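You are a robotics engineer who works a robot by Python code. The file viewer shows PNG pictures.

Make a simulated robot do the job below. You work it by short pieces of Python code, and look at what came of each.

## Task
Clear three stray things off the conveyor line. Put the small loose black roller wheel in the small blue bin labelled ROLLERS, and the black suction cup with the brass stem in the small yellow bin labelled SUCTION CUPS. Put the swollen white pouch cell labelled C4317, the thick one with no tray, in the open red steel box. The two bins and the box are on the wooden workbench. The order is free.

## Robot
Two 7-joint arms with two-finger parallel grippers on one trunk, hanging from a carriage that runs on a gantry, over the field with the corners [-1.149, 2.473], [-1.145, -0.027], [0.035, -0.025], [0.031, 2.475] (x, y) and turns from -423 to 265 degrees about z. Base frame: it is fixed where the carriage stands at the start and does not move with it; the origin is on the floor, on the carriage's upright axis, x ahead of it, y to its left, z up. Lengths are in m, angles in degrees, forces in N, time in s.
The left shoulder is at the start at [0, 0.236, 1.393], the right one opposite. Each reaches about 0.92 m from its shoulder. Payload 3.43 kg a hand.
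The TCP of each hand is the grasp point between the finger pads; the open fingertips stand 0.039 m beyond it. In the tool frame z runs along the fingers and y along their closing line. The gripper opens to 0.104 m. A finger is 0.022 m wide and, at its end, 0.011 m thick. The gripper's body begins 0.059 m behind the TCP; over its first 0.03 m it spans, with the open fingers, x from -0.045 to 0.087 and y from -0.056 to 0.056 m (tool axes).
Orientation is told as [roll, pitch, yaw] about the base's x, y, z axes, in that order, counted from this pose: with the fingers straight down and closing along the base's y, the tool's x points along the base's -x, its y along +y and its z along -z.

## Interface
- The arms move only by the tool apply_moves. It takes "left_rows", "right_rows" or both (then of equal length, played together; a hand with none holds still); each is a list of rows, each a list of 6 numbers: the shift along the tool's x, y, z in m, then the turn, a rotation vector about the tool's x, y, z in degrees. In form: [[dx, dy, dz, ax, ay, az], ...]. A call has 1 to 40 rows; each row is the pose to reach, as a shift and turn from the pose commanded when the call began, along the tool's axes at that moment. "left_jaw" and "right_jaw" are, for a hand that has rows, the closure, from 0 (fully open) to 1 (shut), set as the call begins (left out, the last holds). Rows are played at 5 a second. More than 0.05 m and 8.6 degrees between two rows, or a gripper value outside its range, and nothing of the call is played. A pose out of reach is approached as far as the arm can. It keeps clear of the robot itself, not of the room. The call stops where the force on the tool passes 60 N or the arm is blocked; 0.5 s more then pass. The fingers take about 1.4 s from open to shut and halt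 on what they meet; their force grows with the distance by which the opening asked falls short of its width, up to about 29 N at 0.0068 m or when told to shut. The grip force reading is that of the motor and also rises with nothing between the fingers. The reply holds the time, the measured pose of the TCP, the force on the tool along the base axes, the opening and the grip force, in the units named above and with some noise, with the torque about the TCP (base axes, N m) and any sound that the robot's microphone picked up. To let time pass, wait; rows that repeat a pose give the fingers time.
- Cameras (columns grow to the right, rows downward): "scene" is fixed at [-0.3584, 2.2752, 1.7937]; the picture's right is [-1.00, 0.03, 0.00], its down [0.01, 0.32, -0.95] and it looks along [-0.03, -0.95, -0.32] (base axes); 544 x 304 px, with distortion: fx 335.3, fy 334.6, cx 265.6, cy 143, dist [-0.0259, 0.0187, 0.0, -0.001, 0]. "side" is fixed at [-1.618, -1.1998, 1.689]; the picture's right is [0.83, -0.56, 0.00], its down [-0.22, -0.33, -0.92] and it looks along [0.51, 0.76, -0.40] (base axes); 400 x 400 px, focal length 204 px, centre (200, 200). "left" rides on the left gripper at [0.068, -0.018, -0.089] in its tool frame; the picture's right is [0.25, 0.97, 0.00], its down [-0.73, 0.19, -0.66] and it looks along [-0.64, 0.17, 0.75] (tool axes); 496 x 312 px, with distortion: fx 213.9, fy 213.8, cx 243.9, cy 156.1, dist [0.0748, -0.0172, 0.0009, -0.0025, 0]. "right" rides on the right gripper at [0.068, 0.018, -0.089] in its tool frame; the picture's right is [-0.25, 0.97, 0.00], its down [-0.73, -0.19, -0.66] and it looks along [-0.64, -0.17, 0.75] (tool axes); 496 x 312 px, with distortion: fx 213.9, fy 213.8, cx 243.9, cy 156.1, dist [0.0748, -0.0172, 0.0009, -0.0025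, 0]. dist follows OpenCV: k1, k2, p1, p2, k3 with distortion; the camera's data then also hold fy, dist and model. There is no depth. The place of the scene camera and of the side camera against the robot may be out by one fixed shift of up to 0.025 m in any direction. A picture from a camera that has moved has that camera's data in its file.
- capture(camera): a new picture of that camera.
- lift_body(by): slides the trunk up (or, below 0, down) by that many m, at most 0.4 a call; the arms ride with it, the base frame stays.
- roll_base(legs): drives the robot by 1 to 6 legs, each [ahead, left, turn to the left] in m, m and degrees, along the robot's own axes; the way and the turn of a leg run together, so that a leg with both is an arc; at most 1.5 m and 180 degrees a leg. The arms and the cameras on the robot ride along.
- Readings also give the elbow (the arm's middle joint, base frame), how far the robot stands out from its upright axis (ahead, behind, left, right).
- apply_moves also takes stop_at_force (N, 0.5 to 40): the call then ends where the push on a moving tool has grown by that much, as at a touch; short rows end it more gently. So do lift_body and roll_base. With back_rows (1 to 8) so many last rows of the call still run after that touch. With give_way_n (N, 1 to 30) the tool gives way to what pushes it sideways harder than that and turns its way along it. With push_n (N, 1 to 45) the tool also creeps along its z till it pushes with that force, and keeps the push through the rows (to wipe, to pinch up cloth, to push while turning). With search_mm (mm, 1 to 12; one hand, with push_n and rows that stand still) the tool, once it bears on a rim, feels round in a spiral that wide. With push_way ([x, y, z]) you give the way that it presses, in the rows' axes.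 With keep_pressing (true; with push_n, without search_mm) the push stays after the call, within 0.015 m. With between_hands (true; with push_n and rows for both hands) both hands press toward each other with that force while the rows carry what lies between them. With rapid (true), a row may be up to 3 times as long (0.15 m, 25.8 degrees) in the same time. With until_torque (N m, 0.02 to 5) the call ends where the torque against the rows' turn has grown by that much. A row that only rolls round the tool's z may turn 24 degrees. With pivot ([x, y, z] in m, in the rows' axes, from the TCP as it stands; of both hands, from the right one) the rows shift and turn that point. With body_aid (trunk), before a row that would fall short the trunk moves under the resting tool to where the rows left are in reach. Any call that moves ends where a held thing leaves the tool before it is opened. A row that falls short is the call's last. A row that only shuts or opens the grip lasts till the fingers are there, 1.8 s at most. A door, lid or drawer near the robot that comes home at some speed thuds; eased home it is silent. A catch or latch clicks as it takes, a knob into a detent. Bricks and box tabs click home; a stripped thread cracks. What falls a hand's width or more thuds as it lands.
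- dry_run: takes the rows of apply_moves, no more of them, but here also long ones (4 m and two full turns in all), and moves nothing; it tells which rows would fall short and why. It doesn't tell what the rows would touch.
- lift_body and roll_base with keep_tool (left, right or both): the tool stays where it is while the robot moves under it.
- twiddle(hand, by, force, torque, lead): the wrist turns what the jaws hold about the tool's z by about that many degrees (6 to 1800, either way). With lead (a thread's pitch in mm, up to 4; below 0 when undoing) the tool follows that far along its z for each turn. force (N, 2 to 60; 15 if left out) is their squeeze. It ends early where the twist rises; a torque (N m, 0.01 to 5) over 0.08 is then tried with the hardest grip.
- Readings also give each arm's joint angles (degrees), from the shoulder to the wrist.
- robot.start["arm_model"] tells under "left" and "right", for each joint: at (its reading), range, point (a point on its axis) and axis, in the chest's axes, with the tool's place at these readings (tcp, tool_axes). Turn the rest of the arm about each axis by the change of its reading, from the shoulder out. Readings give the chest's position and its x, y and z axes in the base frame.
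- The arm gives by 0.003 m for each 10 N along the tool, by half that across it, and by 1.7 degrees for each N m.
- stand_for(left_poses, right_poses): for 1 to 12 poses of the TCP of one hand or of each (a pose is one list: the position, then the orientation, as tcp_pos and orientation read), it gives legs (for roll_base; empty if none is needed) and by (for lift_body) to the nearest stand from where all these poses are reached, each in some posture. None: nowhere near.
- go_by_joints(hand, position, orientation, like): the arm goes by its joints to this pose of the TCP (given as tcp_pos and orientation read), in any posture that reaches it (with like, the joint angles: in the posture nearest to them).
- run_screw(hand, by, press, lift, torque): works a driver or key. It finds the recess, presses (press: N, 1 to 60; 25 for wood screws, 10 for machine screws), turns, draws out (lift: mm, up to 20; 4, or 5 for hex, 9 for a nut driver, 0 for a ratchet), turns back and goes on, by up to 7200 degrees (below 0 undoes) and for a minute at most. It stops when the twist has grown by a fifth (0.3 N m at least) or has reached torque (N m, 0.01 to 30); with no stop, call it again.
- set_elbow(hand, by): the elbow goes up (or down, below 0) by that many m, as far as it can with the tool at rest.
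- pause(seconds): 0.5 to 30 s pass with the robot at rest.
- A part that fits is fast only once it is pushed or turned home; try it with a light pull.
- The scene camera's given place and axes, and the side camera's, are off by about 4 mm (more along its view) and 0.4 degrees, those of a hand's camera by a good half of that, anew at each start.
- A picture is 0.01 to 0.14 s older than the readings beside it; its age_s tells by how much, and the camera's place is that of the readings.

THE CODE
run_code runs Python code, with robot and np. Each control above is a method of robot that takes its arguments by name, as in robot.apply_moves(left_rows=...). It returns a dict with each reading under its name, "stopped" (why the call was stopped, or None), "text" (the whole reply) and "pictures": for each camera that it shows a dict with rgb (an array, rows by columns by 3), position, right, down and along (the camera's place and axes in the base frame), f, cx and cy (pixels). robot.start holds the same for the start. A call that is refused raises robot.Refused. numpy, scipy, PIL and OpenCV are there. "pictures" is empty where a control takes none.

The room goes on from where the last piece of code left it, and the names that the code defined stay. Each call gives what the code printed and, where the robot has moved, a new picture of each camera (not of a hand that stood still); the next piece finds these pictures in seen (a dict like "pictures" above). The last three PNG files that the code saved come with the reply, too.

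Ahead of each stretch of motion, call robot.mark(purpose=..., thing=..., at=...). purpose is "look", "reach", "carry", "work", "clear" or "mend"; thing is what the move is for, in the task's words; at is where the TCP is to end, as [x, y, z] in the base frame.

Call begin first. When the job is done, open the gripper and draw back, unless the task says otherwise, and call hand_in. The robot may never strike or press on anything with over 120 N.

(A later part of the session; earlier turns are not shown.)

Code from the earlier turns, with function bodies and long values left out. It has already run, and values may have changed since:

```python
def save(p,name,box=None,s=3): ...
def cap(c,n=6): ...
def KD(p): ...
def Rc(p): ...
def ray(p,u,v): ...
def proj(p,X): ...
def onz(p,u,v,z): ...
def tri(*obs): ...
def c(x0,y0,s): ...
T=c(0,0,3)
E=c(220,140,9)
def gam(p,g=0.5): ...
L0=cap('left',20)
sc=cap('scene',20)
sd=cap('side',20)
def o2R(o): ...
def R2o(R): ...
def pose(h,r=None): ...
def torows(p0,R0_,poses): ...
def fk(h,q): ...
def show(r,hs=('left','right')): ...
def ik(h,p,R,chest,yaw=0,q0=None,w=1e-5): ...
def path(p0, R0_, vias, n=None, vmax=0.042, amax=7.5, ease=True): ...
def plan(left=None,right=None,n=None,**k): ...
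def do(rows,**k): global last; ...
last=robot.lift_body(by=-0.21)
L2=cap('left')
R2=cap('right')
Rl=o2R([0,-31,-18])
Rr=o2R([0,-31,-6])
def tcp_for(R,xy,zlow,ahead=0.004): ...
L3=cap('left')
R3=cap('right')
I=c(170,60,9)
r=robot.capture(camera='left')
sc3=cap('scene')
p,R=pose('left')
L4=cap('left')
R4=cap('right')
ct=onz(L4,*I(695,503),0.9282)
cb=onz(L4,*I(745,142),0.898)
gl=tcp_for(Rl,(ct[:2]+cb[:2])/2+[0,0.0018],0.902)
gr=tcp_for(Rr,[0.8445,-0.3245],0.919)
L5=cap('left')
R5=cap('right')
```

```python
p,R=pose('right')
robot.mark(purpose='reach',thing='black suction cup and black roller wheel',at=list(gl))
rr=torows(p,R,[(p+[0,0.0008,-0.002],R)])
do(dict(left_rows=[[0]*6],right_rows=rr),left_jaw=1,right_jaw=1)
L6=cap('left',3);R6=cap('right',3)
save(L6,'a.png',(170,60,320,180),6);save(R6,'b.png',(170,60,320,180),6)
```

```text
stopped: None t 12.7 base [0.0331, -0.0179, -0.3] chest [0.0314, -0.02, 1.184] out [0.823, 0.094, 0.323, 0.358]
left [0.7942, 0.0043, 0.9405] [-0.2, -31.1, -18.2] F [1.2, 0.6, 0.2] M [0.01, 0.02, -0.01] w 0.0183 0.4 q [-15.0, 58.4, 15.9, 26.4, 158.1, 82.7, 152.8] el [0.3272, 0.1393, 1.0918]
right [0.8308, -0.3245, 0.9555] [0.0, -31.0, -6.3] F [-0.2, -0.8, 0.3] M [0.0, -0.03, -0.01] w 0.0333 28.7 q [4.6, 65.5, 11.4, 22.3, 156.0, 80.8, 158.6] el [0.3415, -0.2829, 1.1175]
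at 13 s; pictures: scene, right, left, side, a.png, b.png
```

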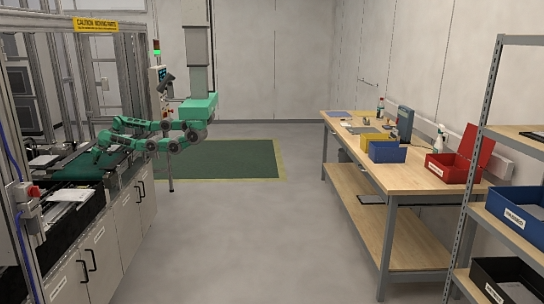

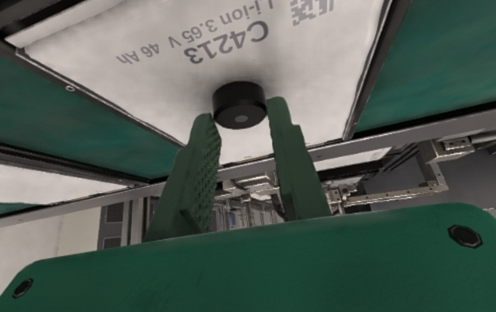

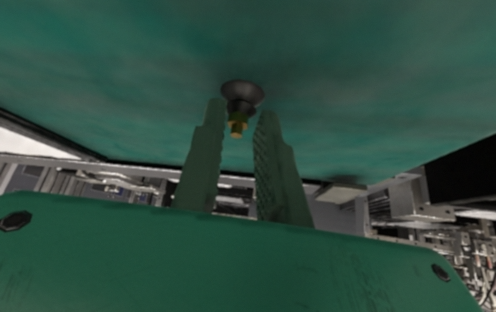

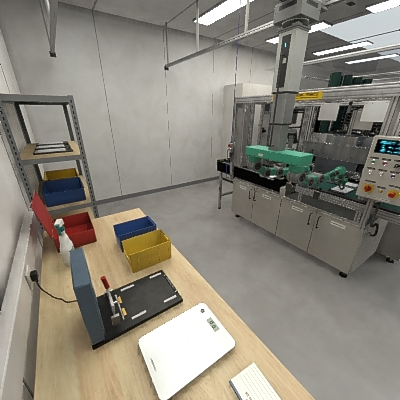

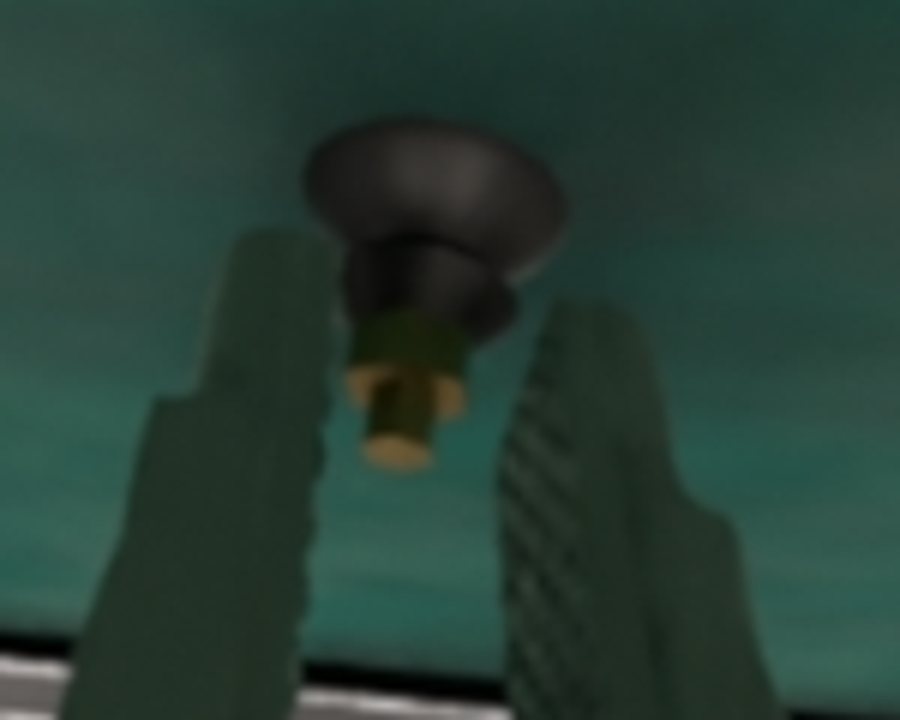

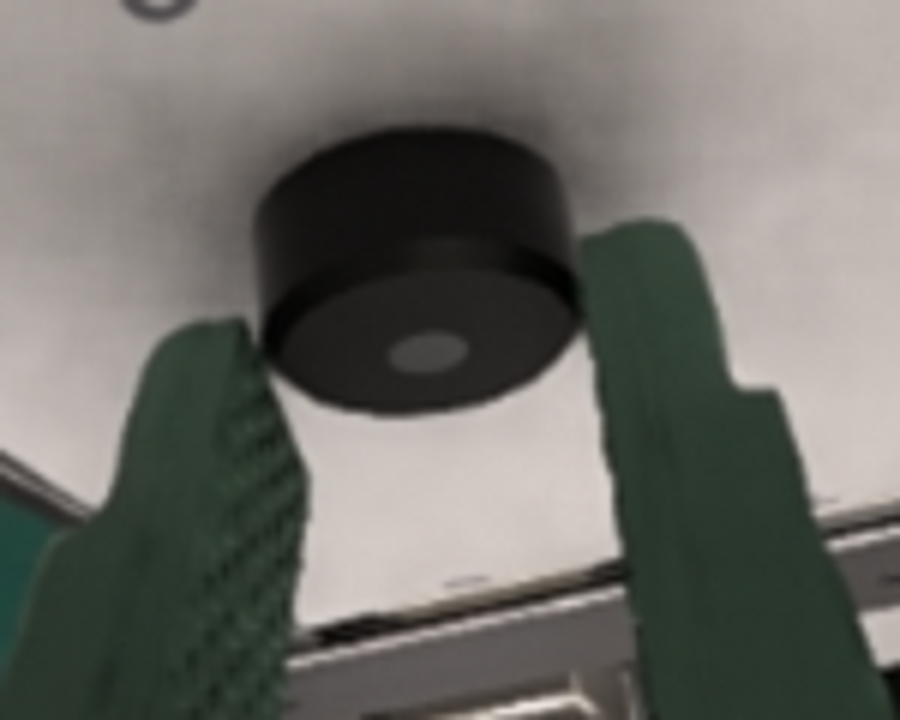

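```python
last=robot.pause(seconds=0.5);show(last)
L6=cap('left',3);R6=cap('right',3)
save(L6,'a.png',(170,60,320,180),6);save(R6,'b.png',(170,60,320,180),6)
```

```text
stopped: None t 13.3 base [0.0331, -0.0179, -0.3] chest [0.0313, -0.0201, 1.184] out [0.823, 0.094, 0.323, 0.358]
left [0.7941, 0.004, 0.9403] [-0.2, -31.1, -18.2] F [0.3, -0.2, 0.3] M [-0.01, 0.0, 0.02] w 0.014 28.9 q [-15.0, 58.4, 15.9, 26.4, 158.1, 82.6, 152.8] el [0.3272, 0.1393, 1.0918]
right [0.8308, -0.3246, 0.9555] [0.0, -31.0, -6.3] F [0.0, -0.6, -0.6] M [0.02, 0.03, -0.02] w 0.0333 28.9 q [4.6, 65.6, 11.4, 22.2, 156.0, 80.8, 158.6] el [0.3415, -0.2829, 1.1175]
at 13 s; pictures: scene, side, a.png, b.png
```

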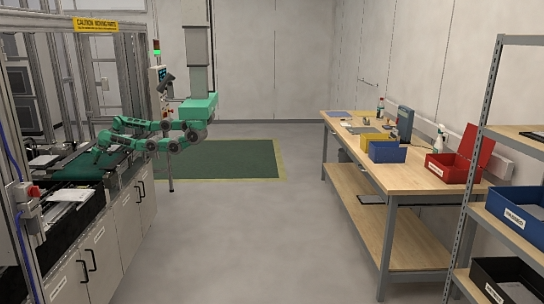

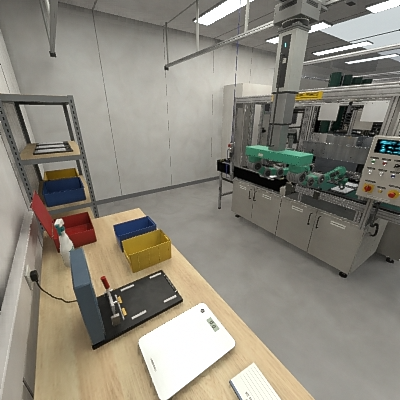

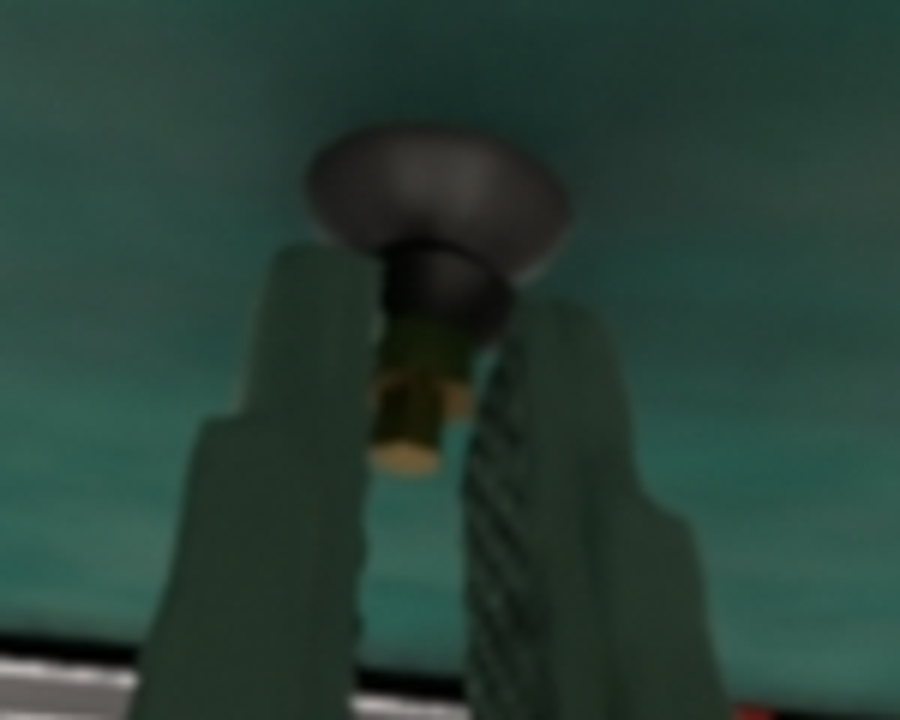

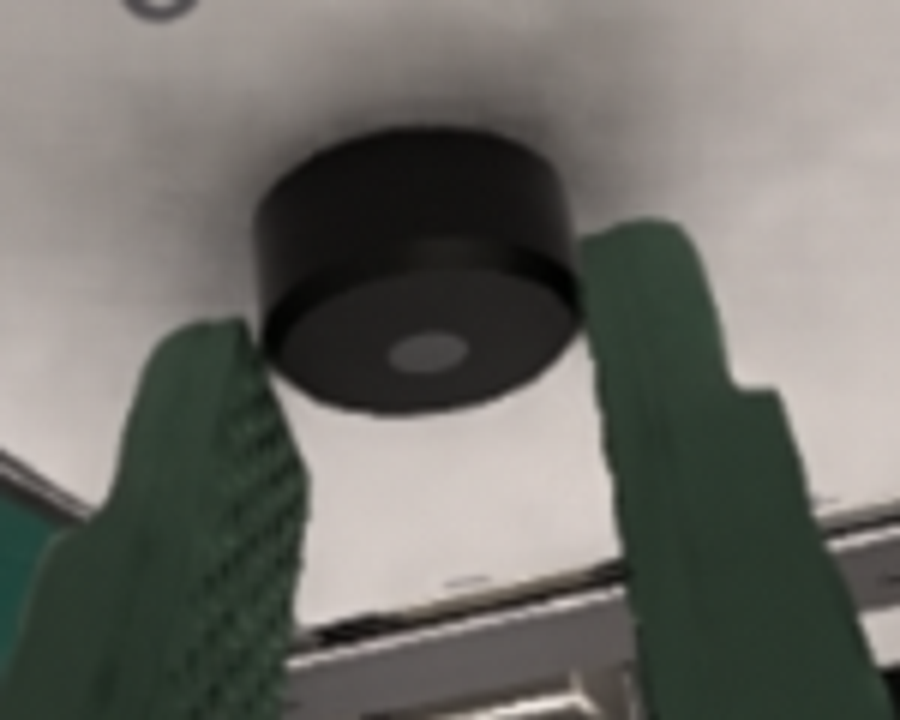

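```python
robot.mark(purpose='carry',thing='black suction cup and black roller wheel',at=[0.58,0.17,1.13])
last=robot.lift_body(by=0.18);show(last)
if last['left_gripper_width']>0.01 and last['right_gripper_width']>0.025:
    Rv=o2R([0,-4,0])
    rows=plan(left=[(np.array([0.58,0.17,1.13]),Rv)],right=[(np.array([0.58,-0.04,1.13]),Rv)])
    t=robot.dry_run(**rows)['text'];print(t)
    if 'short' not in t: do(rows)
print('rack post top',tri((sc,*T(1497,105)),(sd,71,96)),'rack shelf',tri((sc,*T(1452,380)),(sd,81,153)))
```

```text
stopped: None t 16.0 base [0.033, -0.0179, -0.3] chest [0.0315, -0.0209, 1.3621] out [0.824, 0.094, 0.323, 0.358]
left [0.7945, 0.0052, 1.1209] [-0.2, -31.1, -18.2] F [0.2, 0.5, 0.3] M [-0.01, 0.0, -0.02] w 0.014 28.4 q [-15.0, 58.2, 17.0, 25.4, 158.1, 82.5, 152.9] el [0.3252, 0.1344, 1.2707]
right [0.8303, -0.3235, 1.1363] [0.0, -31.0, -6.3] F [0.0, 0.3, -1.9] M [0.04, 0.05, 0.02] w 0.0333 28.7 q [4.6, 65.7, 11.9, 21.4, 156.1, 80.6, 158.8] el [0.3453, -0.2814, 1.2959]
every row is in reach
stopped: None t 18.8 base [0.0331, -0.0179, -0.3] chest [0.0317, -0.0192, 1.3663] out [0.594, 0.094, 0.313, 0.328]
left [0.5799, 0.1684, 1.1303] [0.3, -3.9, -0.2] F [-0.5, -0.4, 0.0] M [-0.01, -0.02, -0.01] w 0.014 29.2 q [-5.1, 7.6, 66.3, 44.8, 114.7, 153.4, 120.1] el [0.2164, 0.2002, 1.1995]
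right [0.5784, -0.0413, 1.1277] [-0.2, -4.2, 0.2] F [-0.1, -0.9, 0.5] M [-0.01, 0.0, -0.02] w 0.0333 28.8 q [-22.1, 18.7, 58.7, 38.1, 119.7, 145.8, 142.9] el [0.2327, -0.1734, 1.2163]
rack post top (array([-1.4753,  0.7146,  1.7886]), [0.007160633152347627, 0.007160633152347801]) rack shelf (array([-1.4835,  0.7478,  1.3667]), [0.015055266285259097, 0.015055266285259255])
at 19 s; pictures: scene, right, left, side
```

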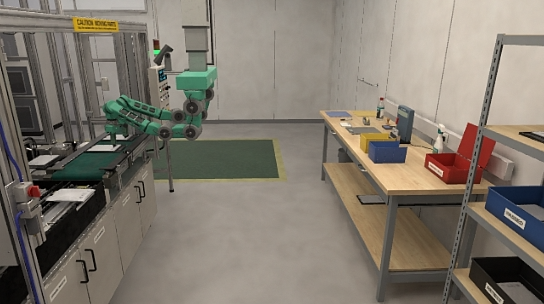

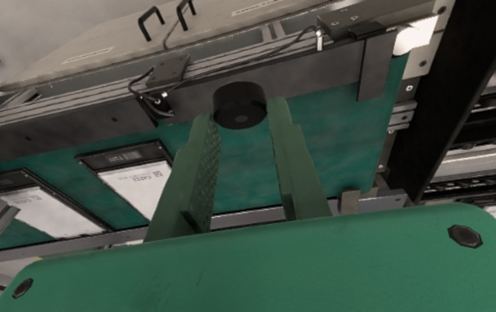

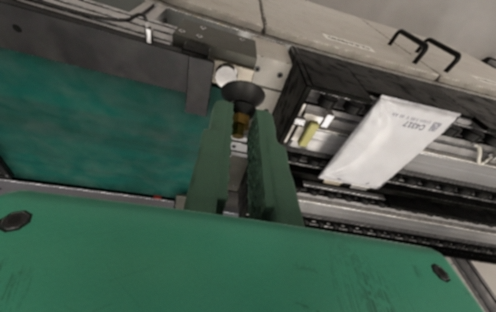

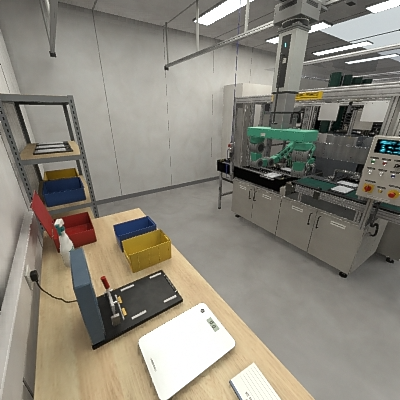

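```python
L7=cap('left',16);R7=cap('right',8)
save(gam(L7,0.65),'a.png',(280,60,496,220),7)
print(L7['position'])
```

```text
[0.5045 0.1502 1.2149]
at 19 s; pictures: a.png
```

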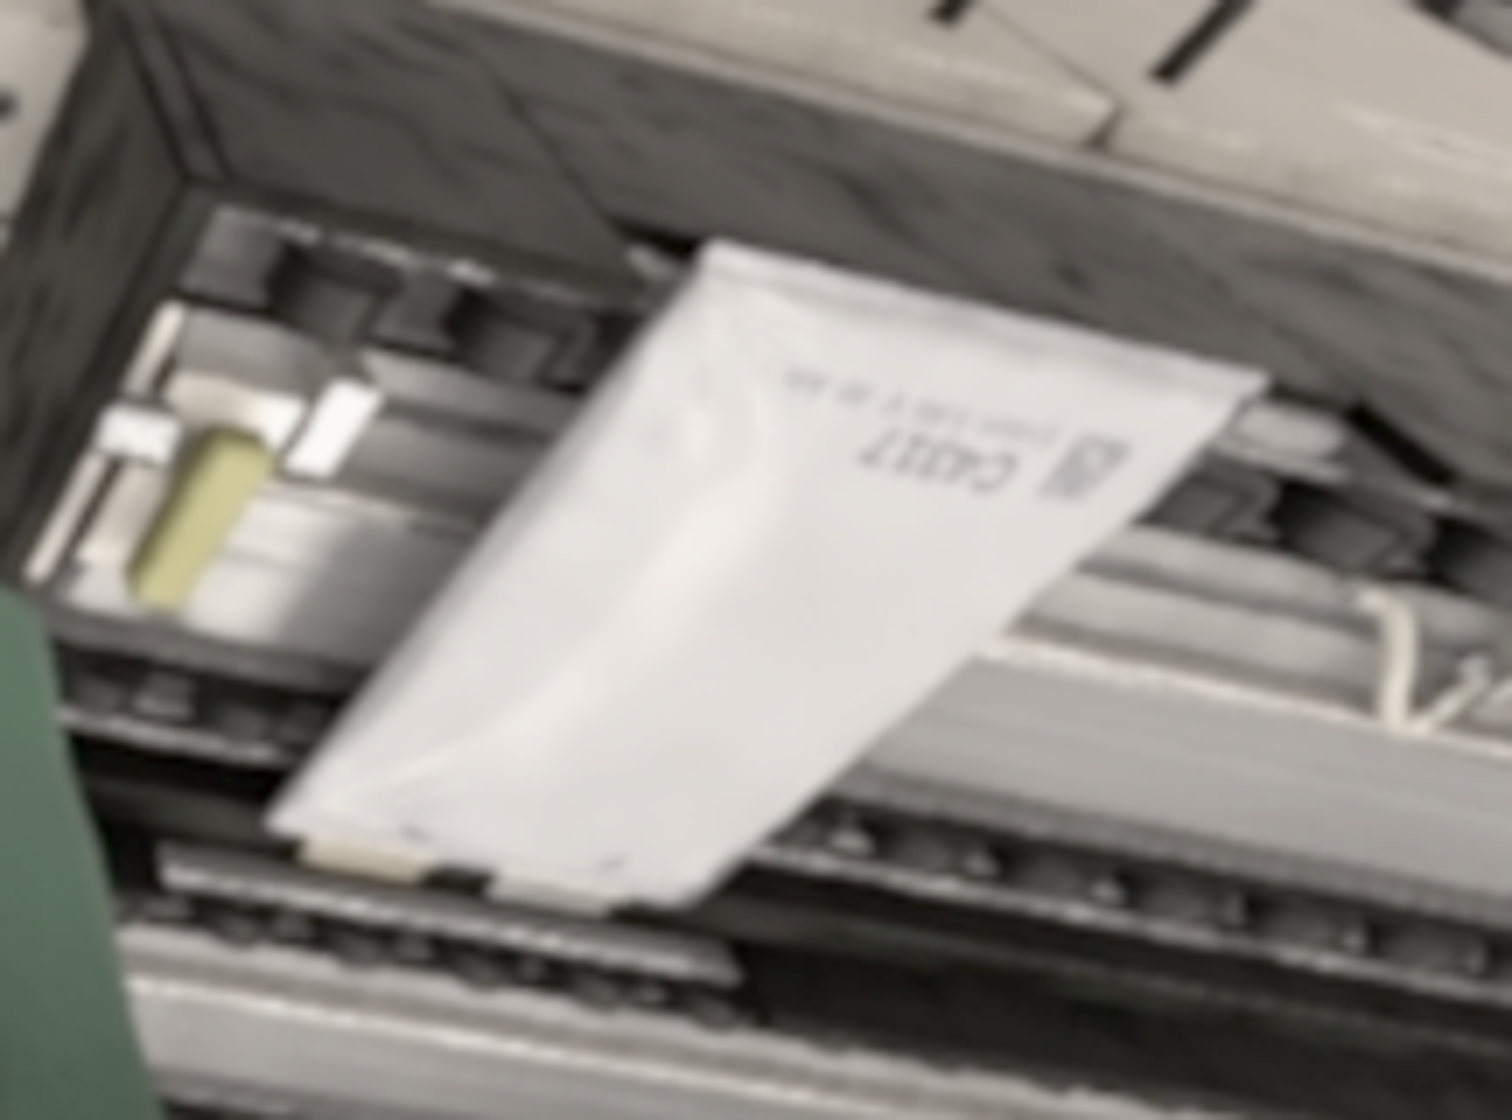

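```python
J=c(280,60,7)
print('front -y corner',tri((L7,*J(712,238)),(L0,*E(638,268))))
print('digit 7',tri((L7,*J(875,450)),(L0,*E(845,452))))
print('Ah',tri((L7,*J(800,383)),(L0,*E(757,390))))
print('notch -y',tri((L7,*J(625,250)),(L0,*E(568,238))))
print('wall top corner',tri((L7,*J(187,178)),(L0,*E(103,232))))
for z in (0.875,0.88,0.885):print(z,[onz(L7,*J(*q),z)[:2] for q in [(712,238),(1272,375),(690,905),(265,823),(298,860),(608,912)]])
robot.mark(purpose='carry',thing='black suction cup and black roller wheel',at=[-1.35,-0.21,1.13])
last=robot.roll_base(legs=[[-0.326,0.328,90.2]]);show(last)
```

```text
front -y corner (array([0.6219, 0.4044, 0.8921]), [0.0006822696259389158, 0.0006822696259387738])
digit 7 (array([0.6565, 0.4705, 0.9049]), [0.0007407160603507479, 0.0007407160603507085])
Ah (array([0.6467, 0.4442, 0.8996]), [0.0005076879018637999, 0.000507687901863724])
notch -y (array([0.6333, 0.3958, 0.8763]), [0.0023822130658768593, 0.0023822130658770614])
wall top corner (array([0.6335, 0.2792, 0.9013]), [0.0008430270886481926, 0.0008430270886480757])
0.875 [array([0.6277, 0.417 ]), array([0.6277, 0.5747]), array([0.8562, 0.5888]), array([0.8554, 0.4224]), array([0.871 , 0.4434]), array([0.8679, 0.5644])]
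0.88 [array([0.6259, 0.4131]), array([0.6259, 0.5684]), array([0.851 , 0.5824]), array([0.8503, 0.4184]), array([0.8656, 0.4391]), array([0.8625, 0.5583])]
0.885 [array([0.6241, 0.4092]), array([0.6241, 0.5622]), array([0.8458, 0.5759]), array([0.8451, 0.4144]), array([0.8602, 0.4348]), array([0.8572, 0.5522])]
stopped: None t 23.0 base [-0.391, -0.0062, 87.4] chest [-0.3888, -0.0096, 1.3671] out [0.594, 0.094, 0.313, 0.328]
left [-0.5512, 0.5448, 1.1309] [0.2, -3.9, 87.2] F [0.4, -0.7, 0.1] M [0.01, 0.01, -0.04] w 0.014 29.1 q [-5.2, 7.3, 66.4, 44.9, 114.7, 153.3, 120.1] el [-0.5984, 0.1825, 1.2007]
right [-0.3412, 0.5358, 1.1294] [-0.2, -4.2, 87.4] F [0.1, 0.4, -0.8] M [0.02, 0.02, -0.04] w 0.0333 28.5 q [-22.1, 18.7, 58.6, 38.2, 119.8, 145.7, 142.9] el [-0.2267, 0.185, 1.2162]
at 23 s; pictures: scene, right, left, side
```

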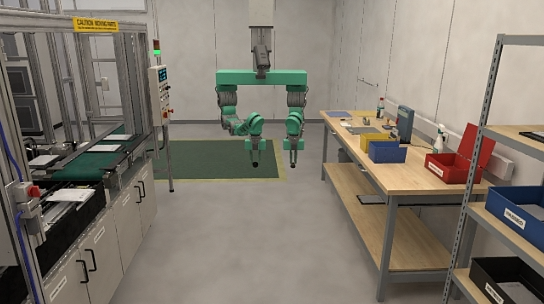

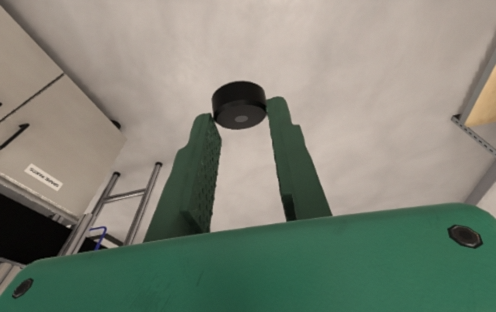

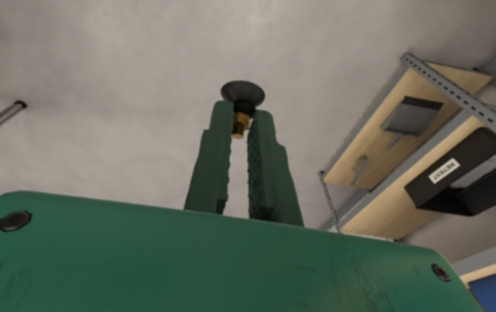

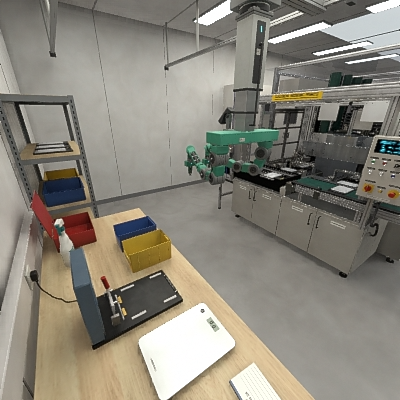

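```python
def leg(cur,tgt):
    th=np.radians(tgt[2]-cur[2]);d=np.array(tgt[:2])-np.array(cur[:2]);a=-(np.radians(cur[2])+th/2)
    k=1 if abs(th)<1e-6 else (th/2)/np.sin(th/2)
    return [float(k*(np.cos(a)*d[0]-np.sin(a)*d[1])),float(k*(np.sin(a)*d[0]+np.cos(a)*d[1])),float(np.degrees(th))]
def base():
    b=last['robot x, y, heading'];ax=last['chest axes'][0];return [last['chest position'][0],last['chest position'][1],float(np.degrees(np.arctan2(ax[1],ax[0])))]
L8=cap('left');sc8=cap('scene');sd8=cap('side');st8=last
last=robot.roll_base(legs=[leg(base(),[-0.75,-0.012,180])]);show(last)
L9=cap('left');R9=cap('right');sc9=cap('scene');sd9=cap('side')
save(L9,'a.png');save(R9,'b.png')
```

```text
stopped: None t 27.2 base [-0.7437, -0.0128, 179.1] chest [-0.7474, -0.0127, 1.3654] out [0.593, 0.094, 0.313, 0.328]
left [-1.2963, -0.1946, 1.1307] [0.3, -3.9, 179.0] F [0.6, -0.3, -0.5] M [0.04, -0.02, 0.03] w 0.014 28.9 q [-5.1, 7.3, 66.4, 45.0, 114.8, 153.3, 120.1] el [-0.9319, -0.2304, 1.1966]
right [-1.2943, 0.0146, 1.1286] [-0.1, -4.1, 179.3] F [0.0, -0.1, 0.2] M [-0.02, 0.01, 0.0] w 0.0333 29.1 q [-22.1, 18.7, 58.6, 38.1, 119.7, 145.8, 142.9] el [-0.9458, 0.1433, 1.2154]
at 27 s; pictures: scene, right, left, side, a.png, b.png
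```

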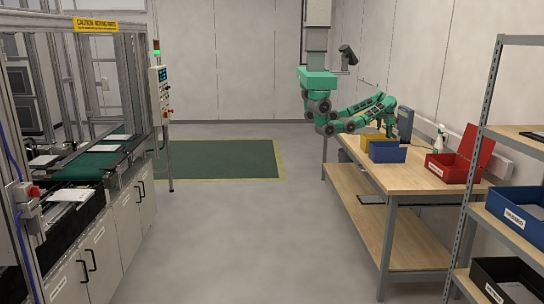

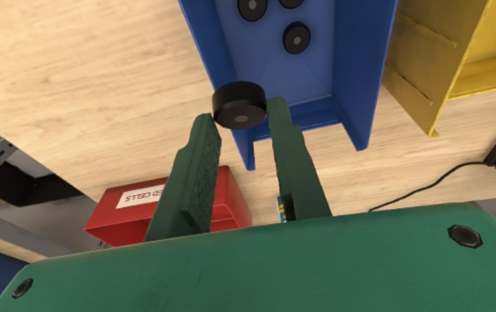

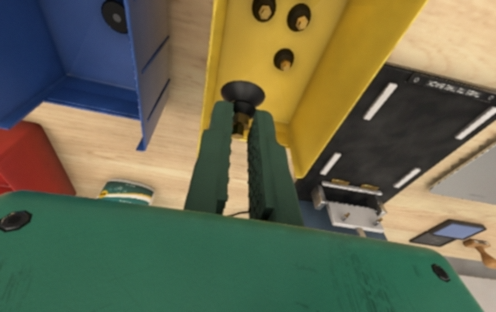

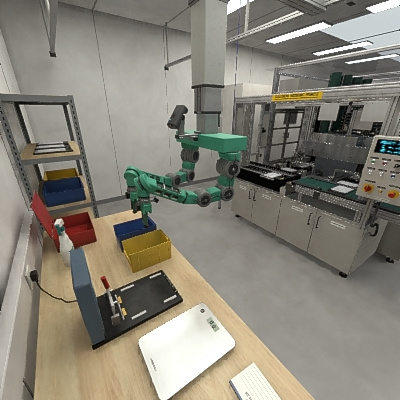

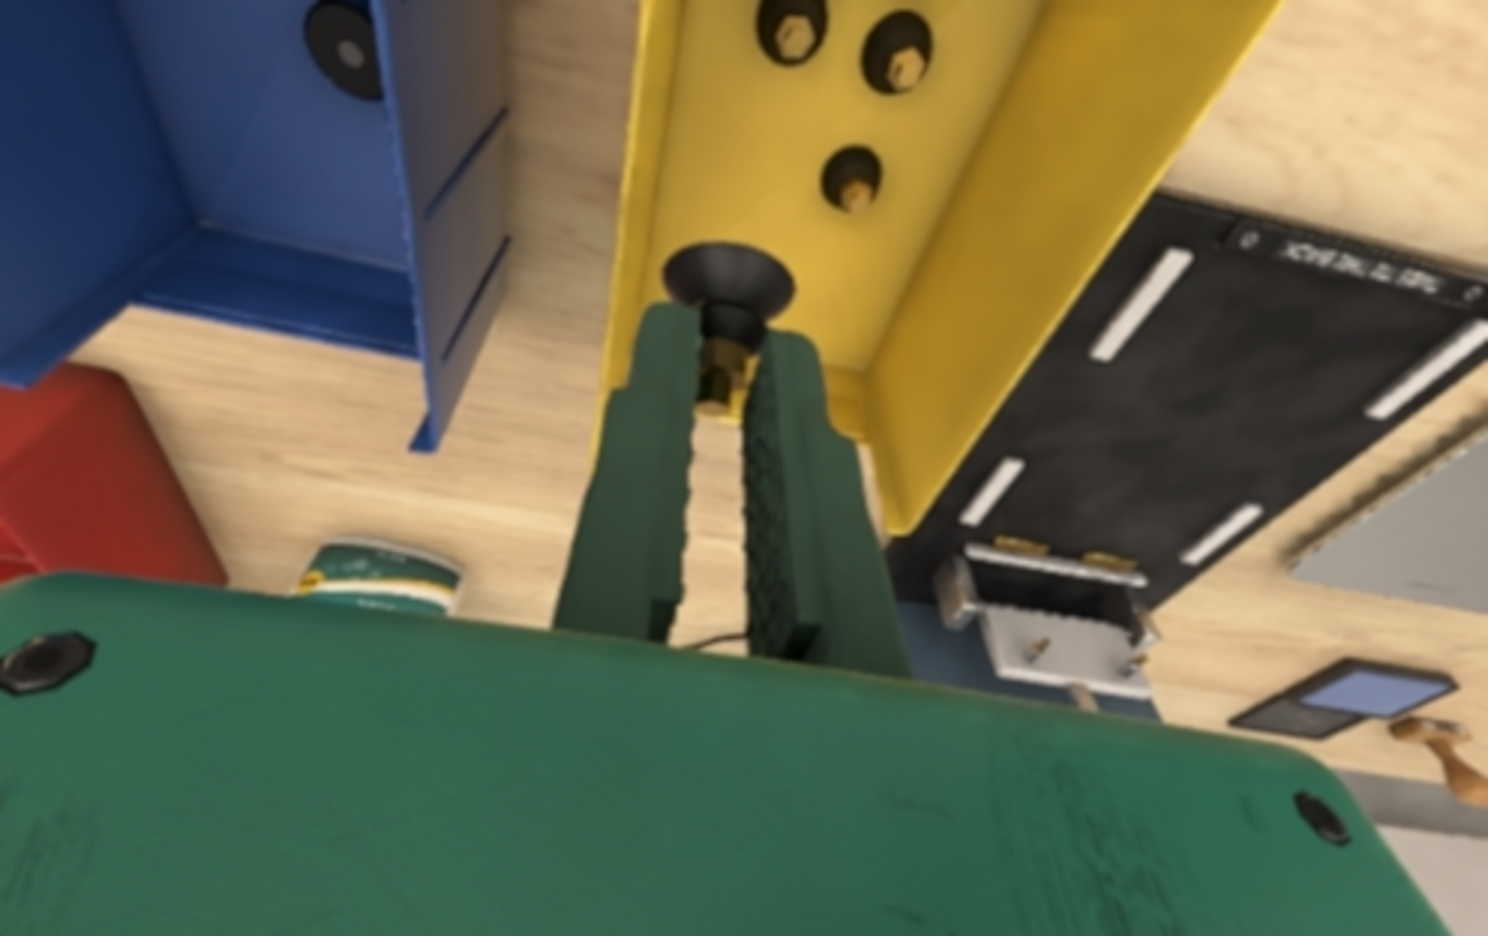

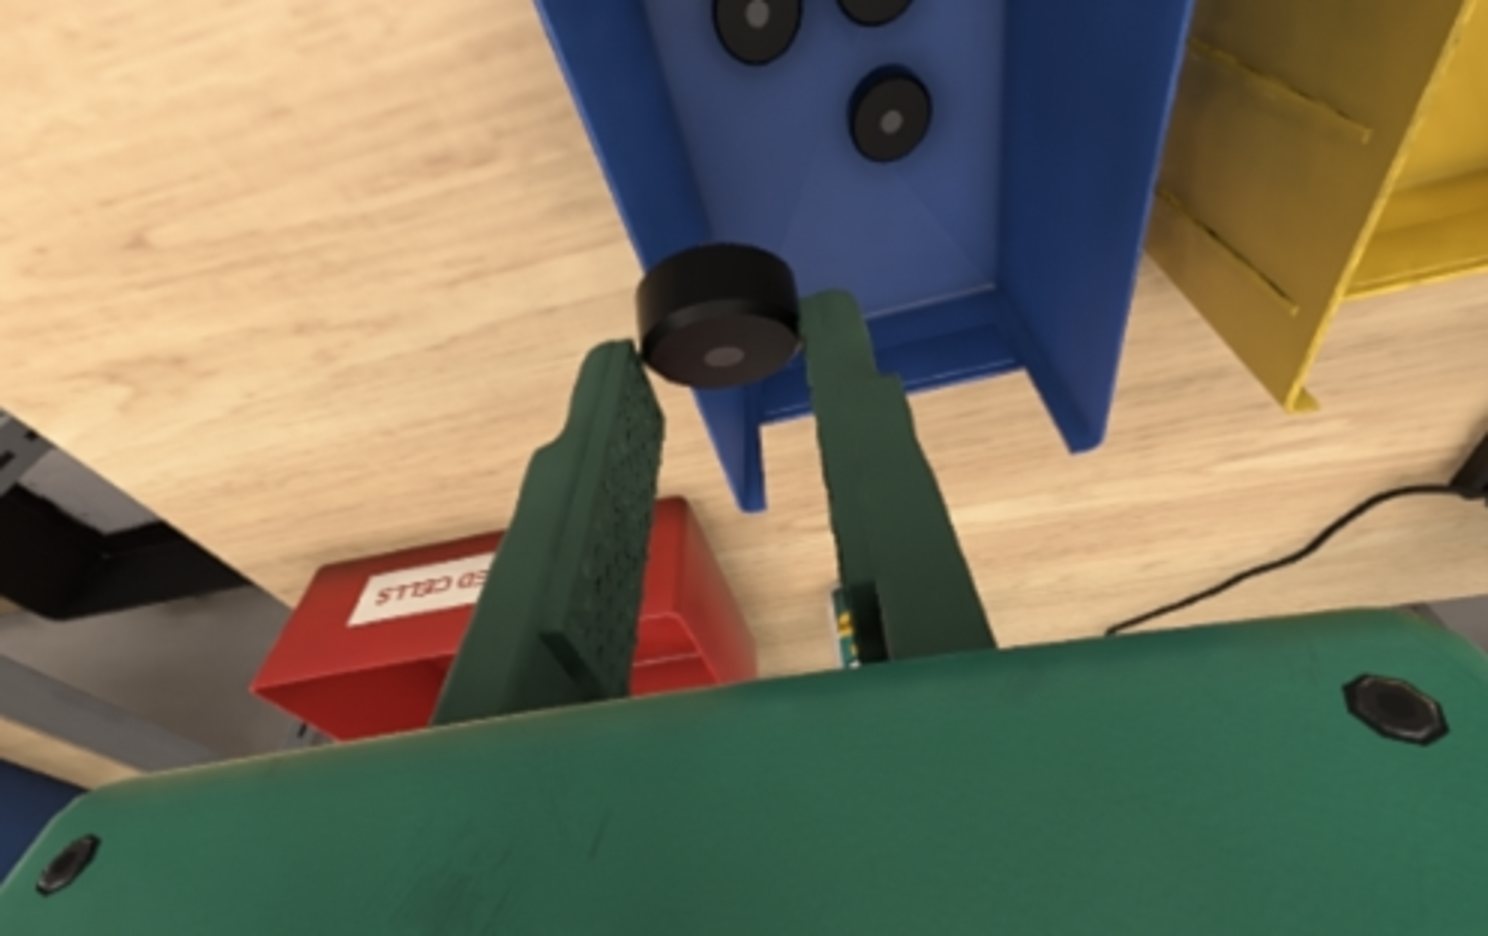

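```python
def LR(a,b): return tri((L9,*T(*a)),(R9,*T(*b)))
print('roller in bin',LR((350,53),(891,121)))
print('blue far top -y',LR((409,449),(1071,451)),LR((436,451),(1102,443)))
print('blue far top +y',LR((25,388),(765,510)))
print('blue notch',LR((130,306),(761,424)),LR((418,361),(1025,369)))
print('red bottom corner',LR((122,373),(683,497)))
print('red top corner',LR((0,495),(678,614)))
for z in (1.015,1.02):
  print('blue rim',[onz(R9,*T(*q),z)[:2] for q in [(535,0),(742,511),(1193,0),(1102,443)]])
  print('yel rim',[onz(L9,*T(*q),z)[:2] for q in [(641,0),(595,450),(1283,0),(912,533)]],onz(R9,*T(1287,409),z))
for z in (0.90,):
  print('floor',onz(R9,*T(995,285),z),onz(L9,*T(200,223),z),onz(L9,*T(867,372),z))
  print('cups',[onz(L9,*T(*q),z)[:2] for q in [(851,178),(897,52),(792,22)]])
  print('red',onz(R9,*T(322,566),z),onz(R9,*T(683,497),z),onz(R9,*T(252,689),z+.1),onz(R9,*T(678,614),z+.1))
save(sd9,'a.png',(100,160,200,280),10);save(sc8,'b.png',(210,100,320,180),12)
```

```text
roller in bin (array([-1.3249, -0.046 ,  0.9208]), [4.7061147453898655e-05, 4.7061147453684315e-05])
blue far top -y (array([-1.4307, -0.0892,  1.0227]), [0.0002093081191892522, 0.00020930811918933146]) (array([-1.4282, -0.0998,  1.0236]), [0.000261323362150147, 0.00026132336215017063])
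blue far top +y (array([-1.4324,  0.0376,  1.0225]), [1.1919691760683498e-06, 1.1919691761108861e-06])
blue notch (array([-1.4301,  0.0363,  0.968 ]), [0.0005787596610954339, 0.0005787596610956657]) (array([-1.4138, -0.0823,  0.9872]), [9.606082175636616e-05, 9.60608217565715e-05])
red bottom corner (array([-1.5399,  0.1172,  0.8998]), [0.0001244205801439458, 0.0001244205801440694])
red top corner (array([-1.5515,  0.1204,  0.9879]), [0.0006882966429855689, 0.000688296642985282])
blue rim [array([-1.2412,  0.0498]), array([-1.4385,  0.0496]), array([-1.2851, -0.105 ]), array([-1.4382, -0.1044])]
yel rim [array([-1.2615, -0.1595]), array([-1.4197, -0.161 ]), array([-1.226 , -0.3125]), array([-1.4366, -0.3143])] [-1.4383 -0.1693  1.015 ]
blue rim [array([-1.2407,  0.0484]), array([-1.433 ,  0.0482]), array([-1.2834, -0.1024]), array([-1.4326, -0.1018])]
yel rim [array([-1.2605, -0.16  ]), array([-1.4148, -0.1614]), array([-1.2259, -0.3091]), array([-1.4313, -0.3109])] [-1.4327 -0.165   1.02  ]
floor [-1.4273 -0.095   0.9   ] [-1.4277  0.0455  0.9   ] [-1.428  -0.3042  0.9   ]
cups [array([-1.326 , -0.2542]), array([-1.2754, -0.2544]), array([-1.2759, -0.2094])]
red [-1.5368  0.4071  0.9   ] [-1.5398  0.1172  0.9   ] [-1.5346  0.4049  1.    ] [-1.5347  0.1141  1.    ]
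at 27 s; pictures: a.png, b.png
```

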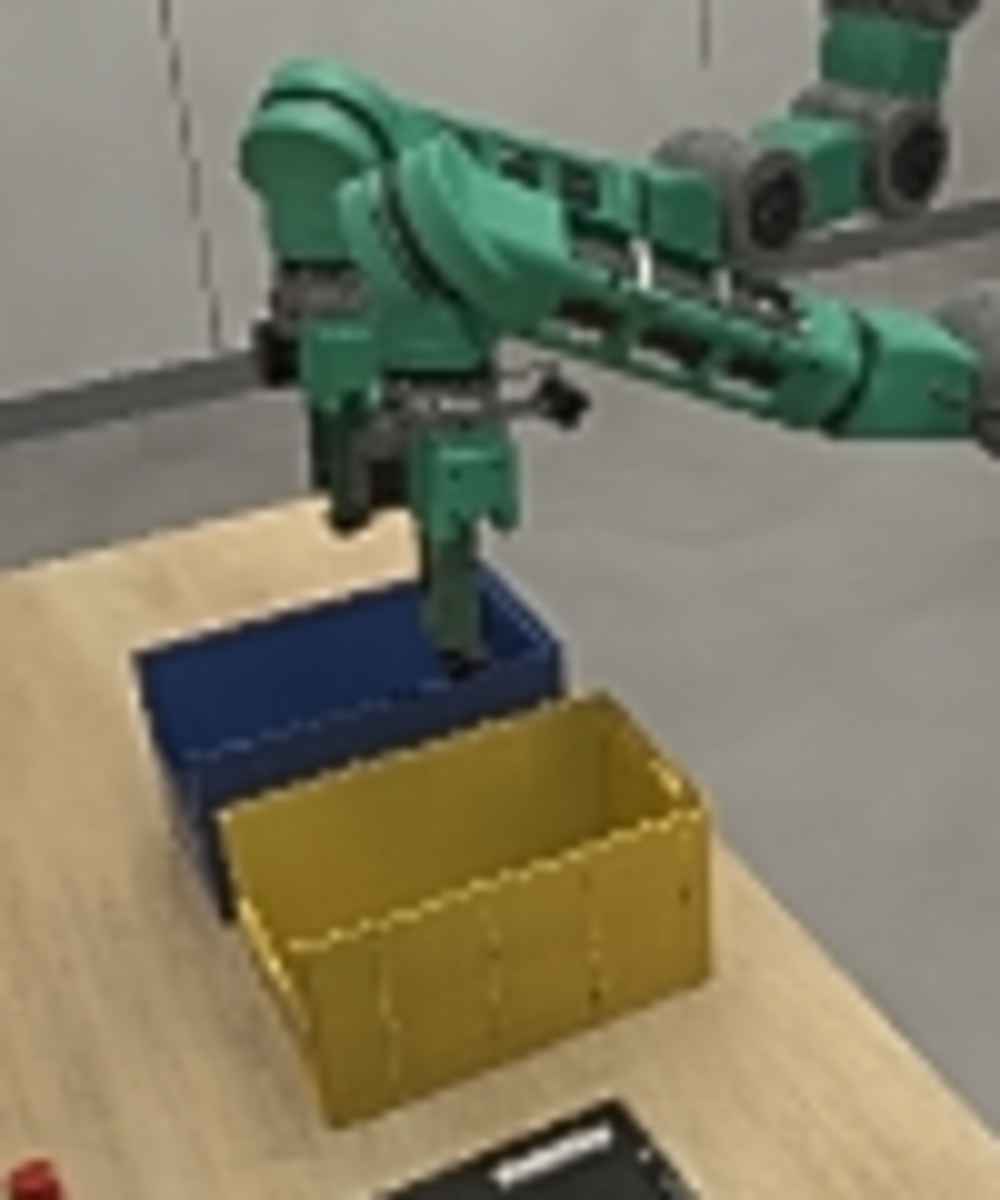

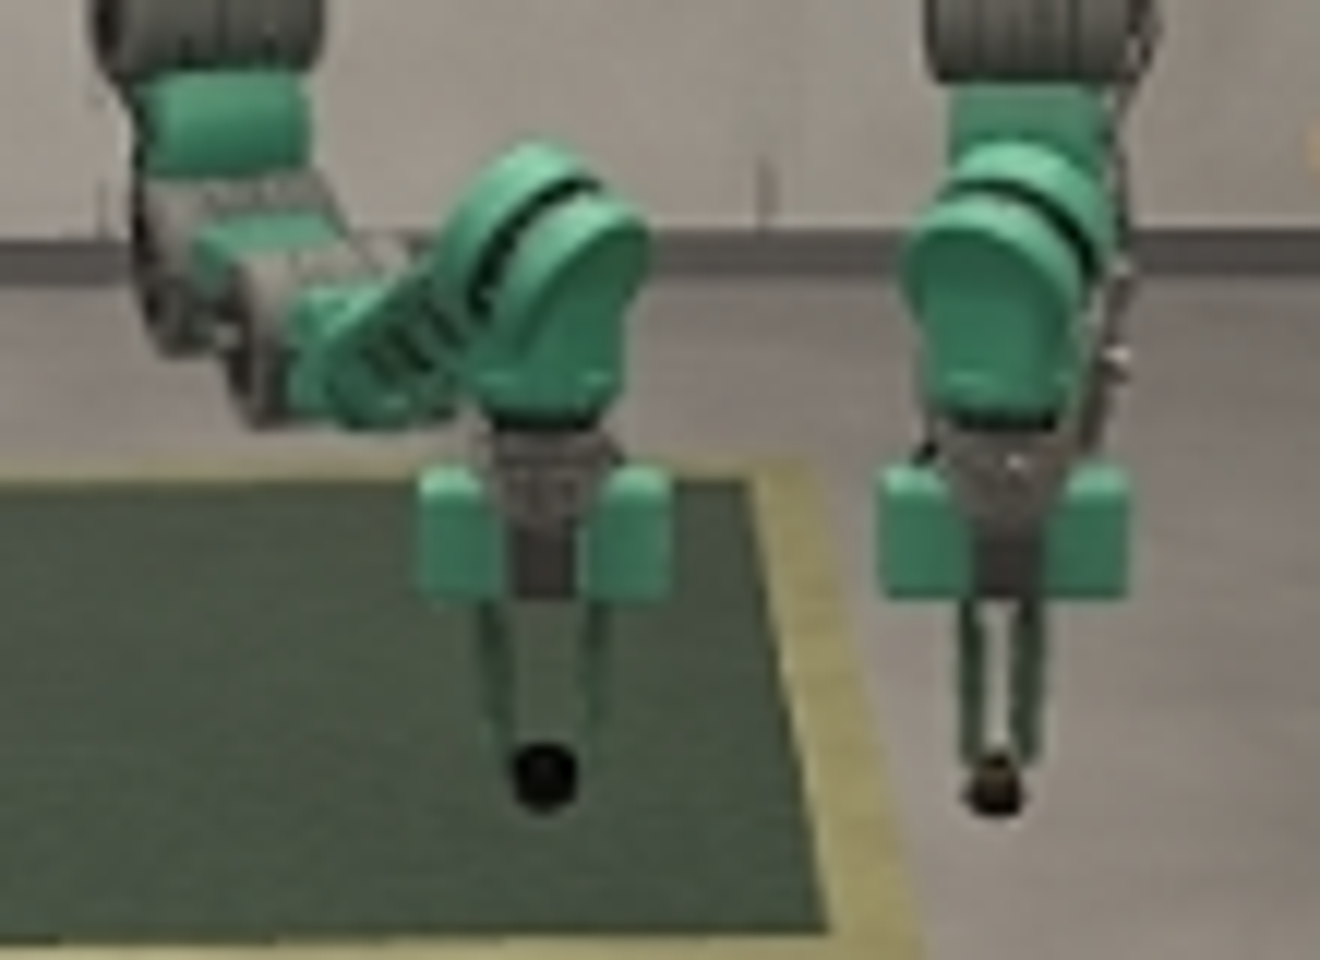

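```python
Rb=o2R([0,-20,180])
bl=tcp_for(Rb,[-1.380,-0.238],0.909);br=tcp_for(Rb,[-1.380,-0.029],0.909)
print(bl,br)
rows=plan(left=[(bl+[0.012,0,0.125],Rb),(bl+[0,0,0.016],Rb)],right=[(br+[0.012,0,0.125],Rb),(br+[0,0,0.016],Rb)],vmax=0.03)
t=robot.dry_run(**rows)['text'];print(t)
t2=robot.dry_run(**plan(left=[(bl,Rb)],right=[(br,Rb)]))['text'];print(t2)
if 'short' not in t+t2:
    robot.mark(purpose='carry',thing='black suction cup into the yellow bin and roller wheel into the blue bin',at=list(bl))
    do(rows)
    L10=cap('left');R10=cap('right');save(L10,'a.png');save(R10,'b.png')
```

```text
[-1.373  -0.238   0.9494] [-1.373  -0.029   0.9494]
right hand would fall short: row 8, 9 (row 8: joint 7 at its end (1 is at the shoulder); short by 0.004 m and 0.0 degrees; another posture of the arm reaches the last pose; with body_aid the robot looks for a place from which the rows are in reach)
right hand would fall short: row 6, 7 (row 6: joint 7 at its end (1 is at the shoulder); short by 0.006 m and 0.0 degrees; another posture of the arm reaches the last pose; with body_aid the robot looks for a place from which the rows are in reach)
at 27 s; pictures: scene, side
```

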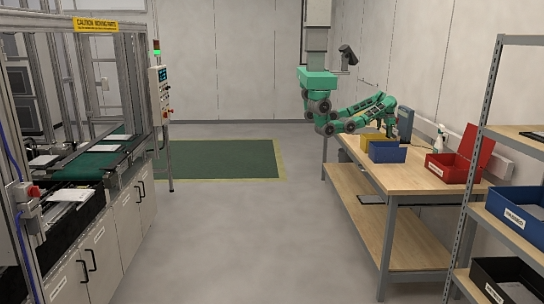

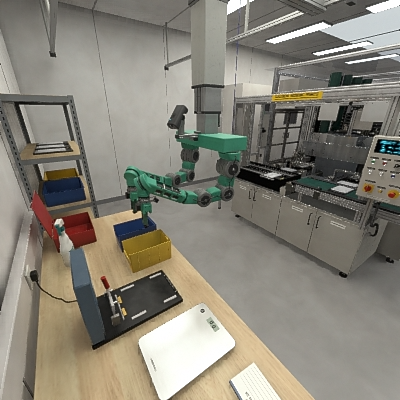

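```python
Rb2=o2R([0,-14,182]);br=tcp_for(Rb2,[-1.378,-0.029],0.911)
rows=plan(left=[(bl+[0.012,0,0.125],Rb),(bl+[0,0,0.016],Rb)],right=[(br+[0.012,0,0.125],Rb2),(br+[0,0,0.016],Rb2)],vmax=0.03)
t=robot.dry_run(**rows)['text'];print(t)
t2=robot.dry_run(**plan(left=[(bl,Rb)],right=[(br,Rb2)]))['text'];print(t2)
if 'short' not in t+t2:
    robot.mark(purpose='carry',thing='black suction cup into the yellow bin and roller wheel into the blue bin',at=list(bl))
    do(rows)
    L10=cap('left');R10=cap('right');save(L10,'a.png');save(R10,'b.png')
```

```text
every row is in reach
every row is in reach
stopped: None t 29.5 base [-0.7437, -0.0126, 179.0] chest [-0.7473, -0.0122, 1.3654] out [0.656, 0.098, 0.307, 0.33]
left [-1.3722, -0.2354, 0.9657] [-0.2, -19.9, -179.9] F [0.0, -0.3, 0.1] M [0.01, 0.0, 0.03] w 0.014 28.8 q [-0.4, 12.1, 32.2, 58.7, 148.9, 100.0, 150.5] el [-0.9268, -0.2471, 1.1185]
right [-1.374, -0.027, 0.9678] [0.1, -14.1, -178.3] F [0.0, 0.6, -0.6] M [-0.01, -0.02, 0.02] w 0.0333 29.3 q [-24.0, 35.9, 21.6, 37.5, 144.9, 98.2, 171.6] el [-0.9724, 0.1236, 1.1804]
at 30 s; pictures: scene, right, left, side, a.png, b.png
```

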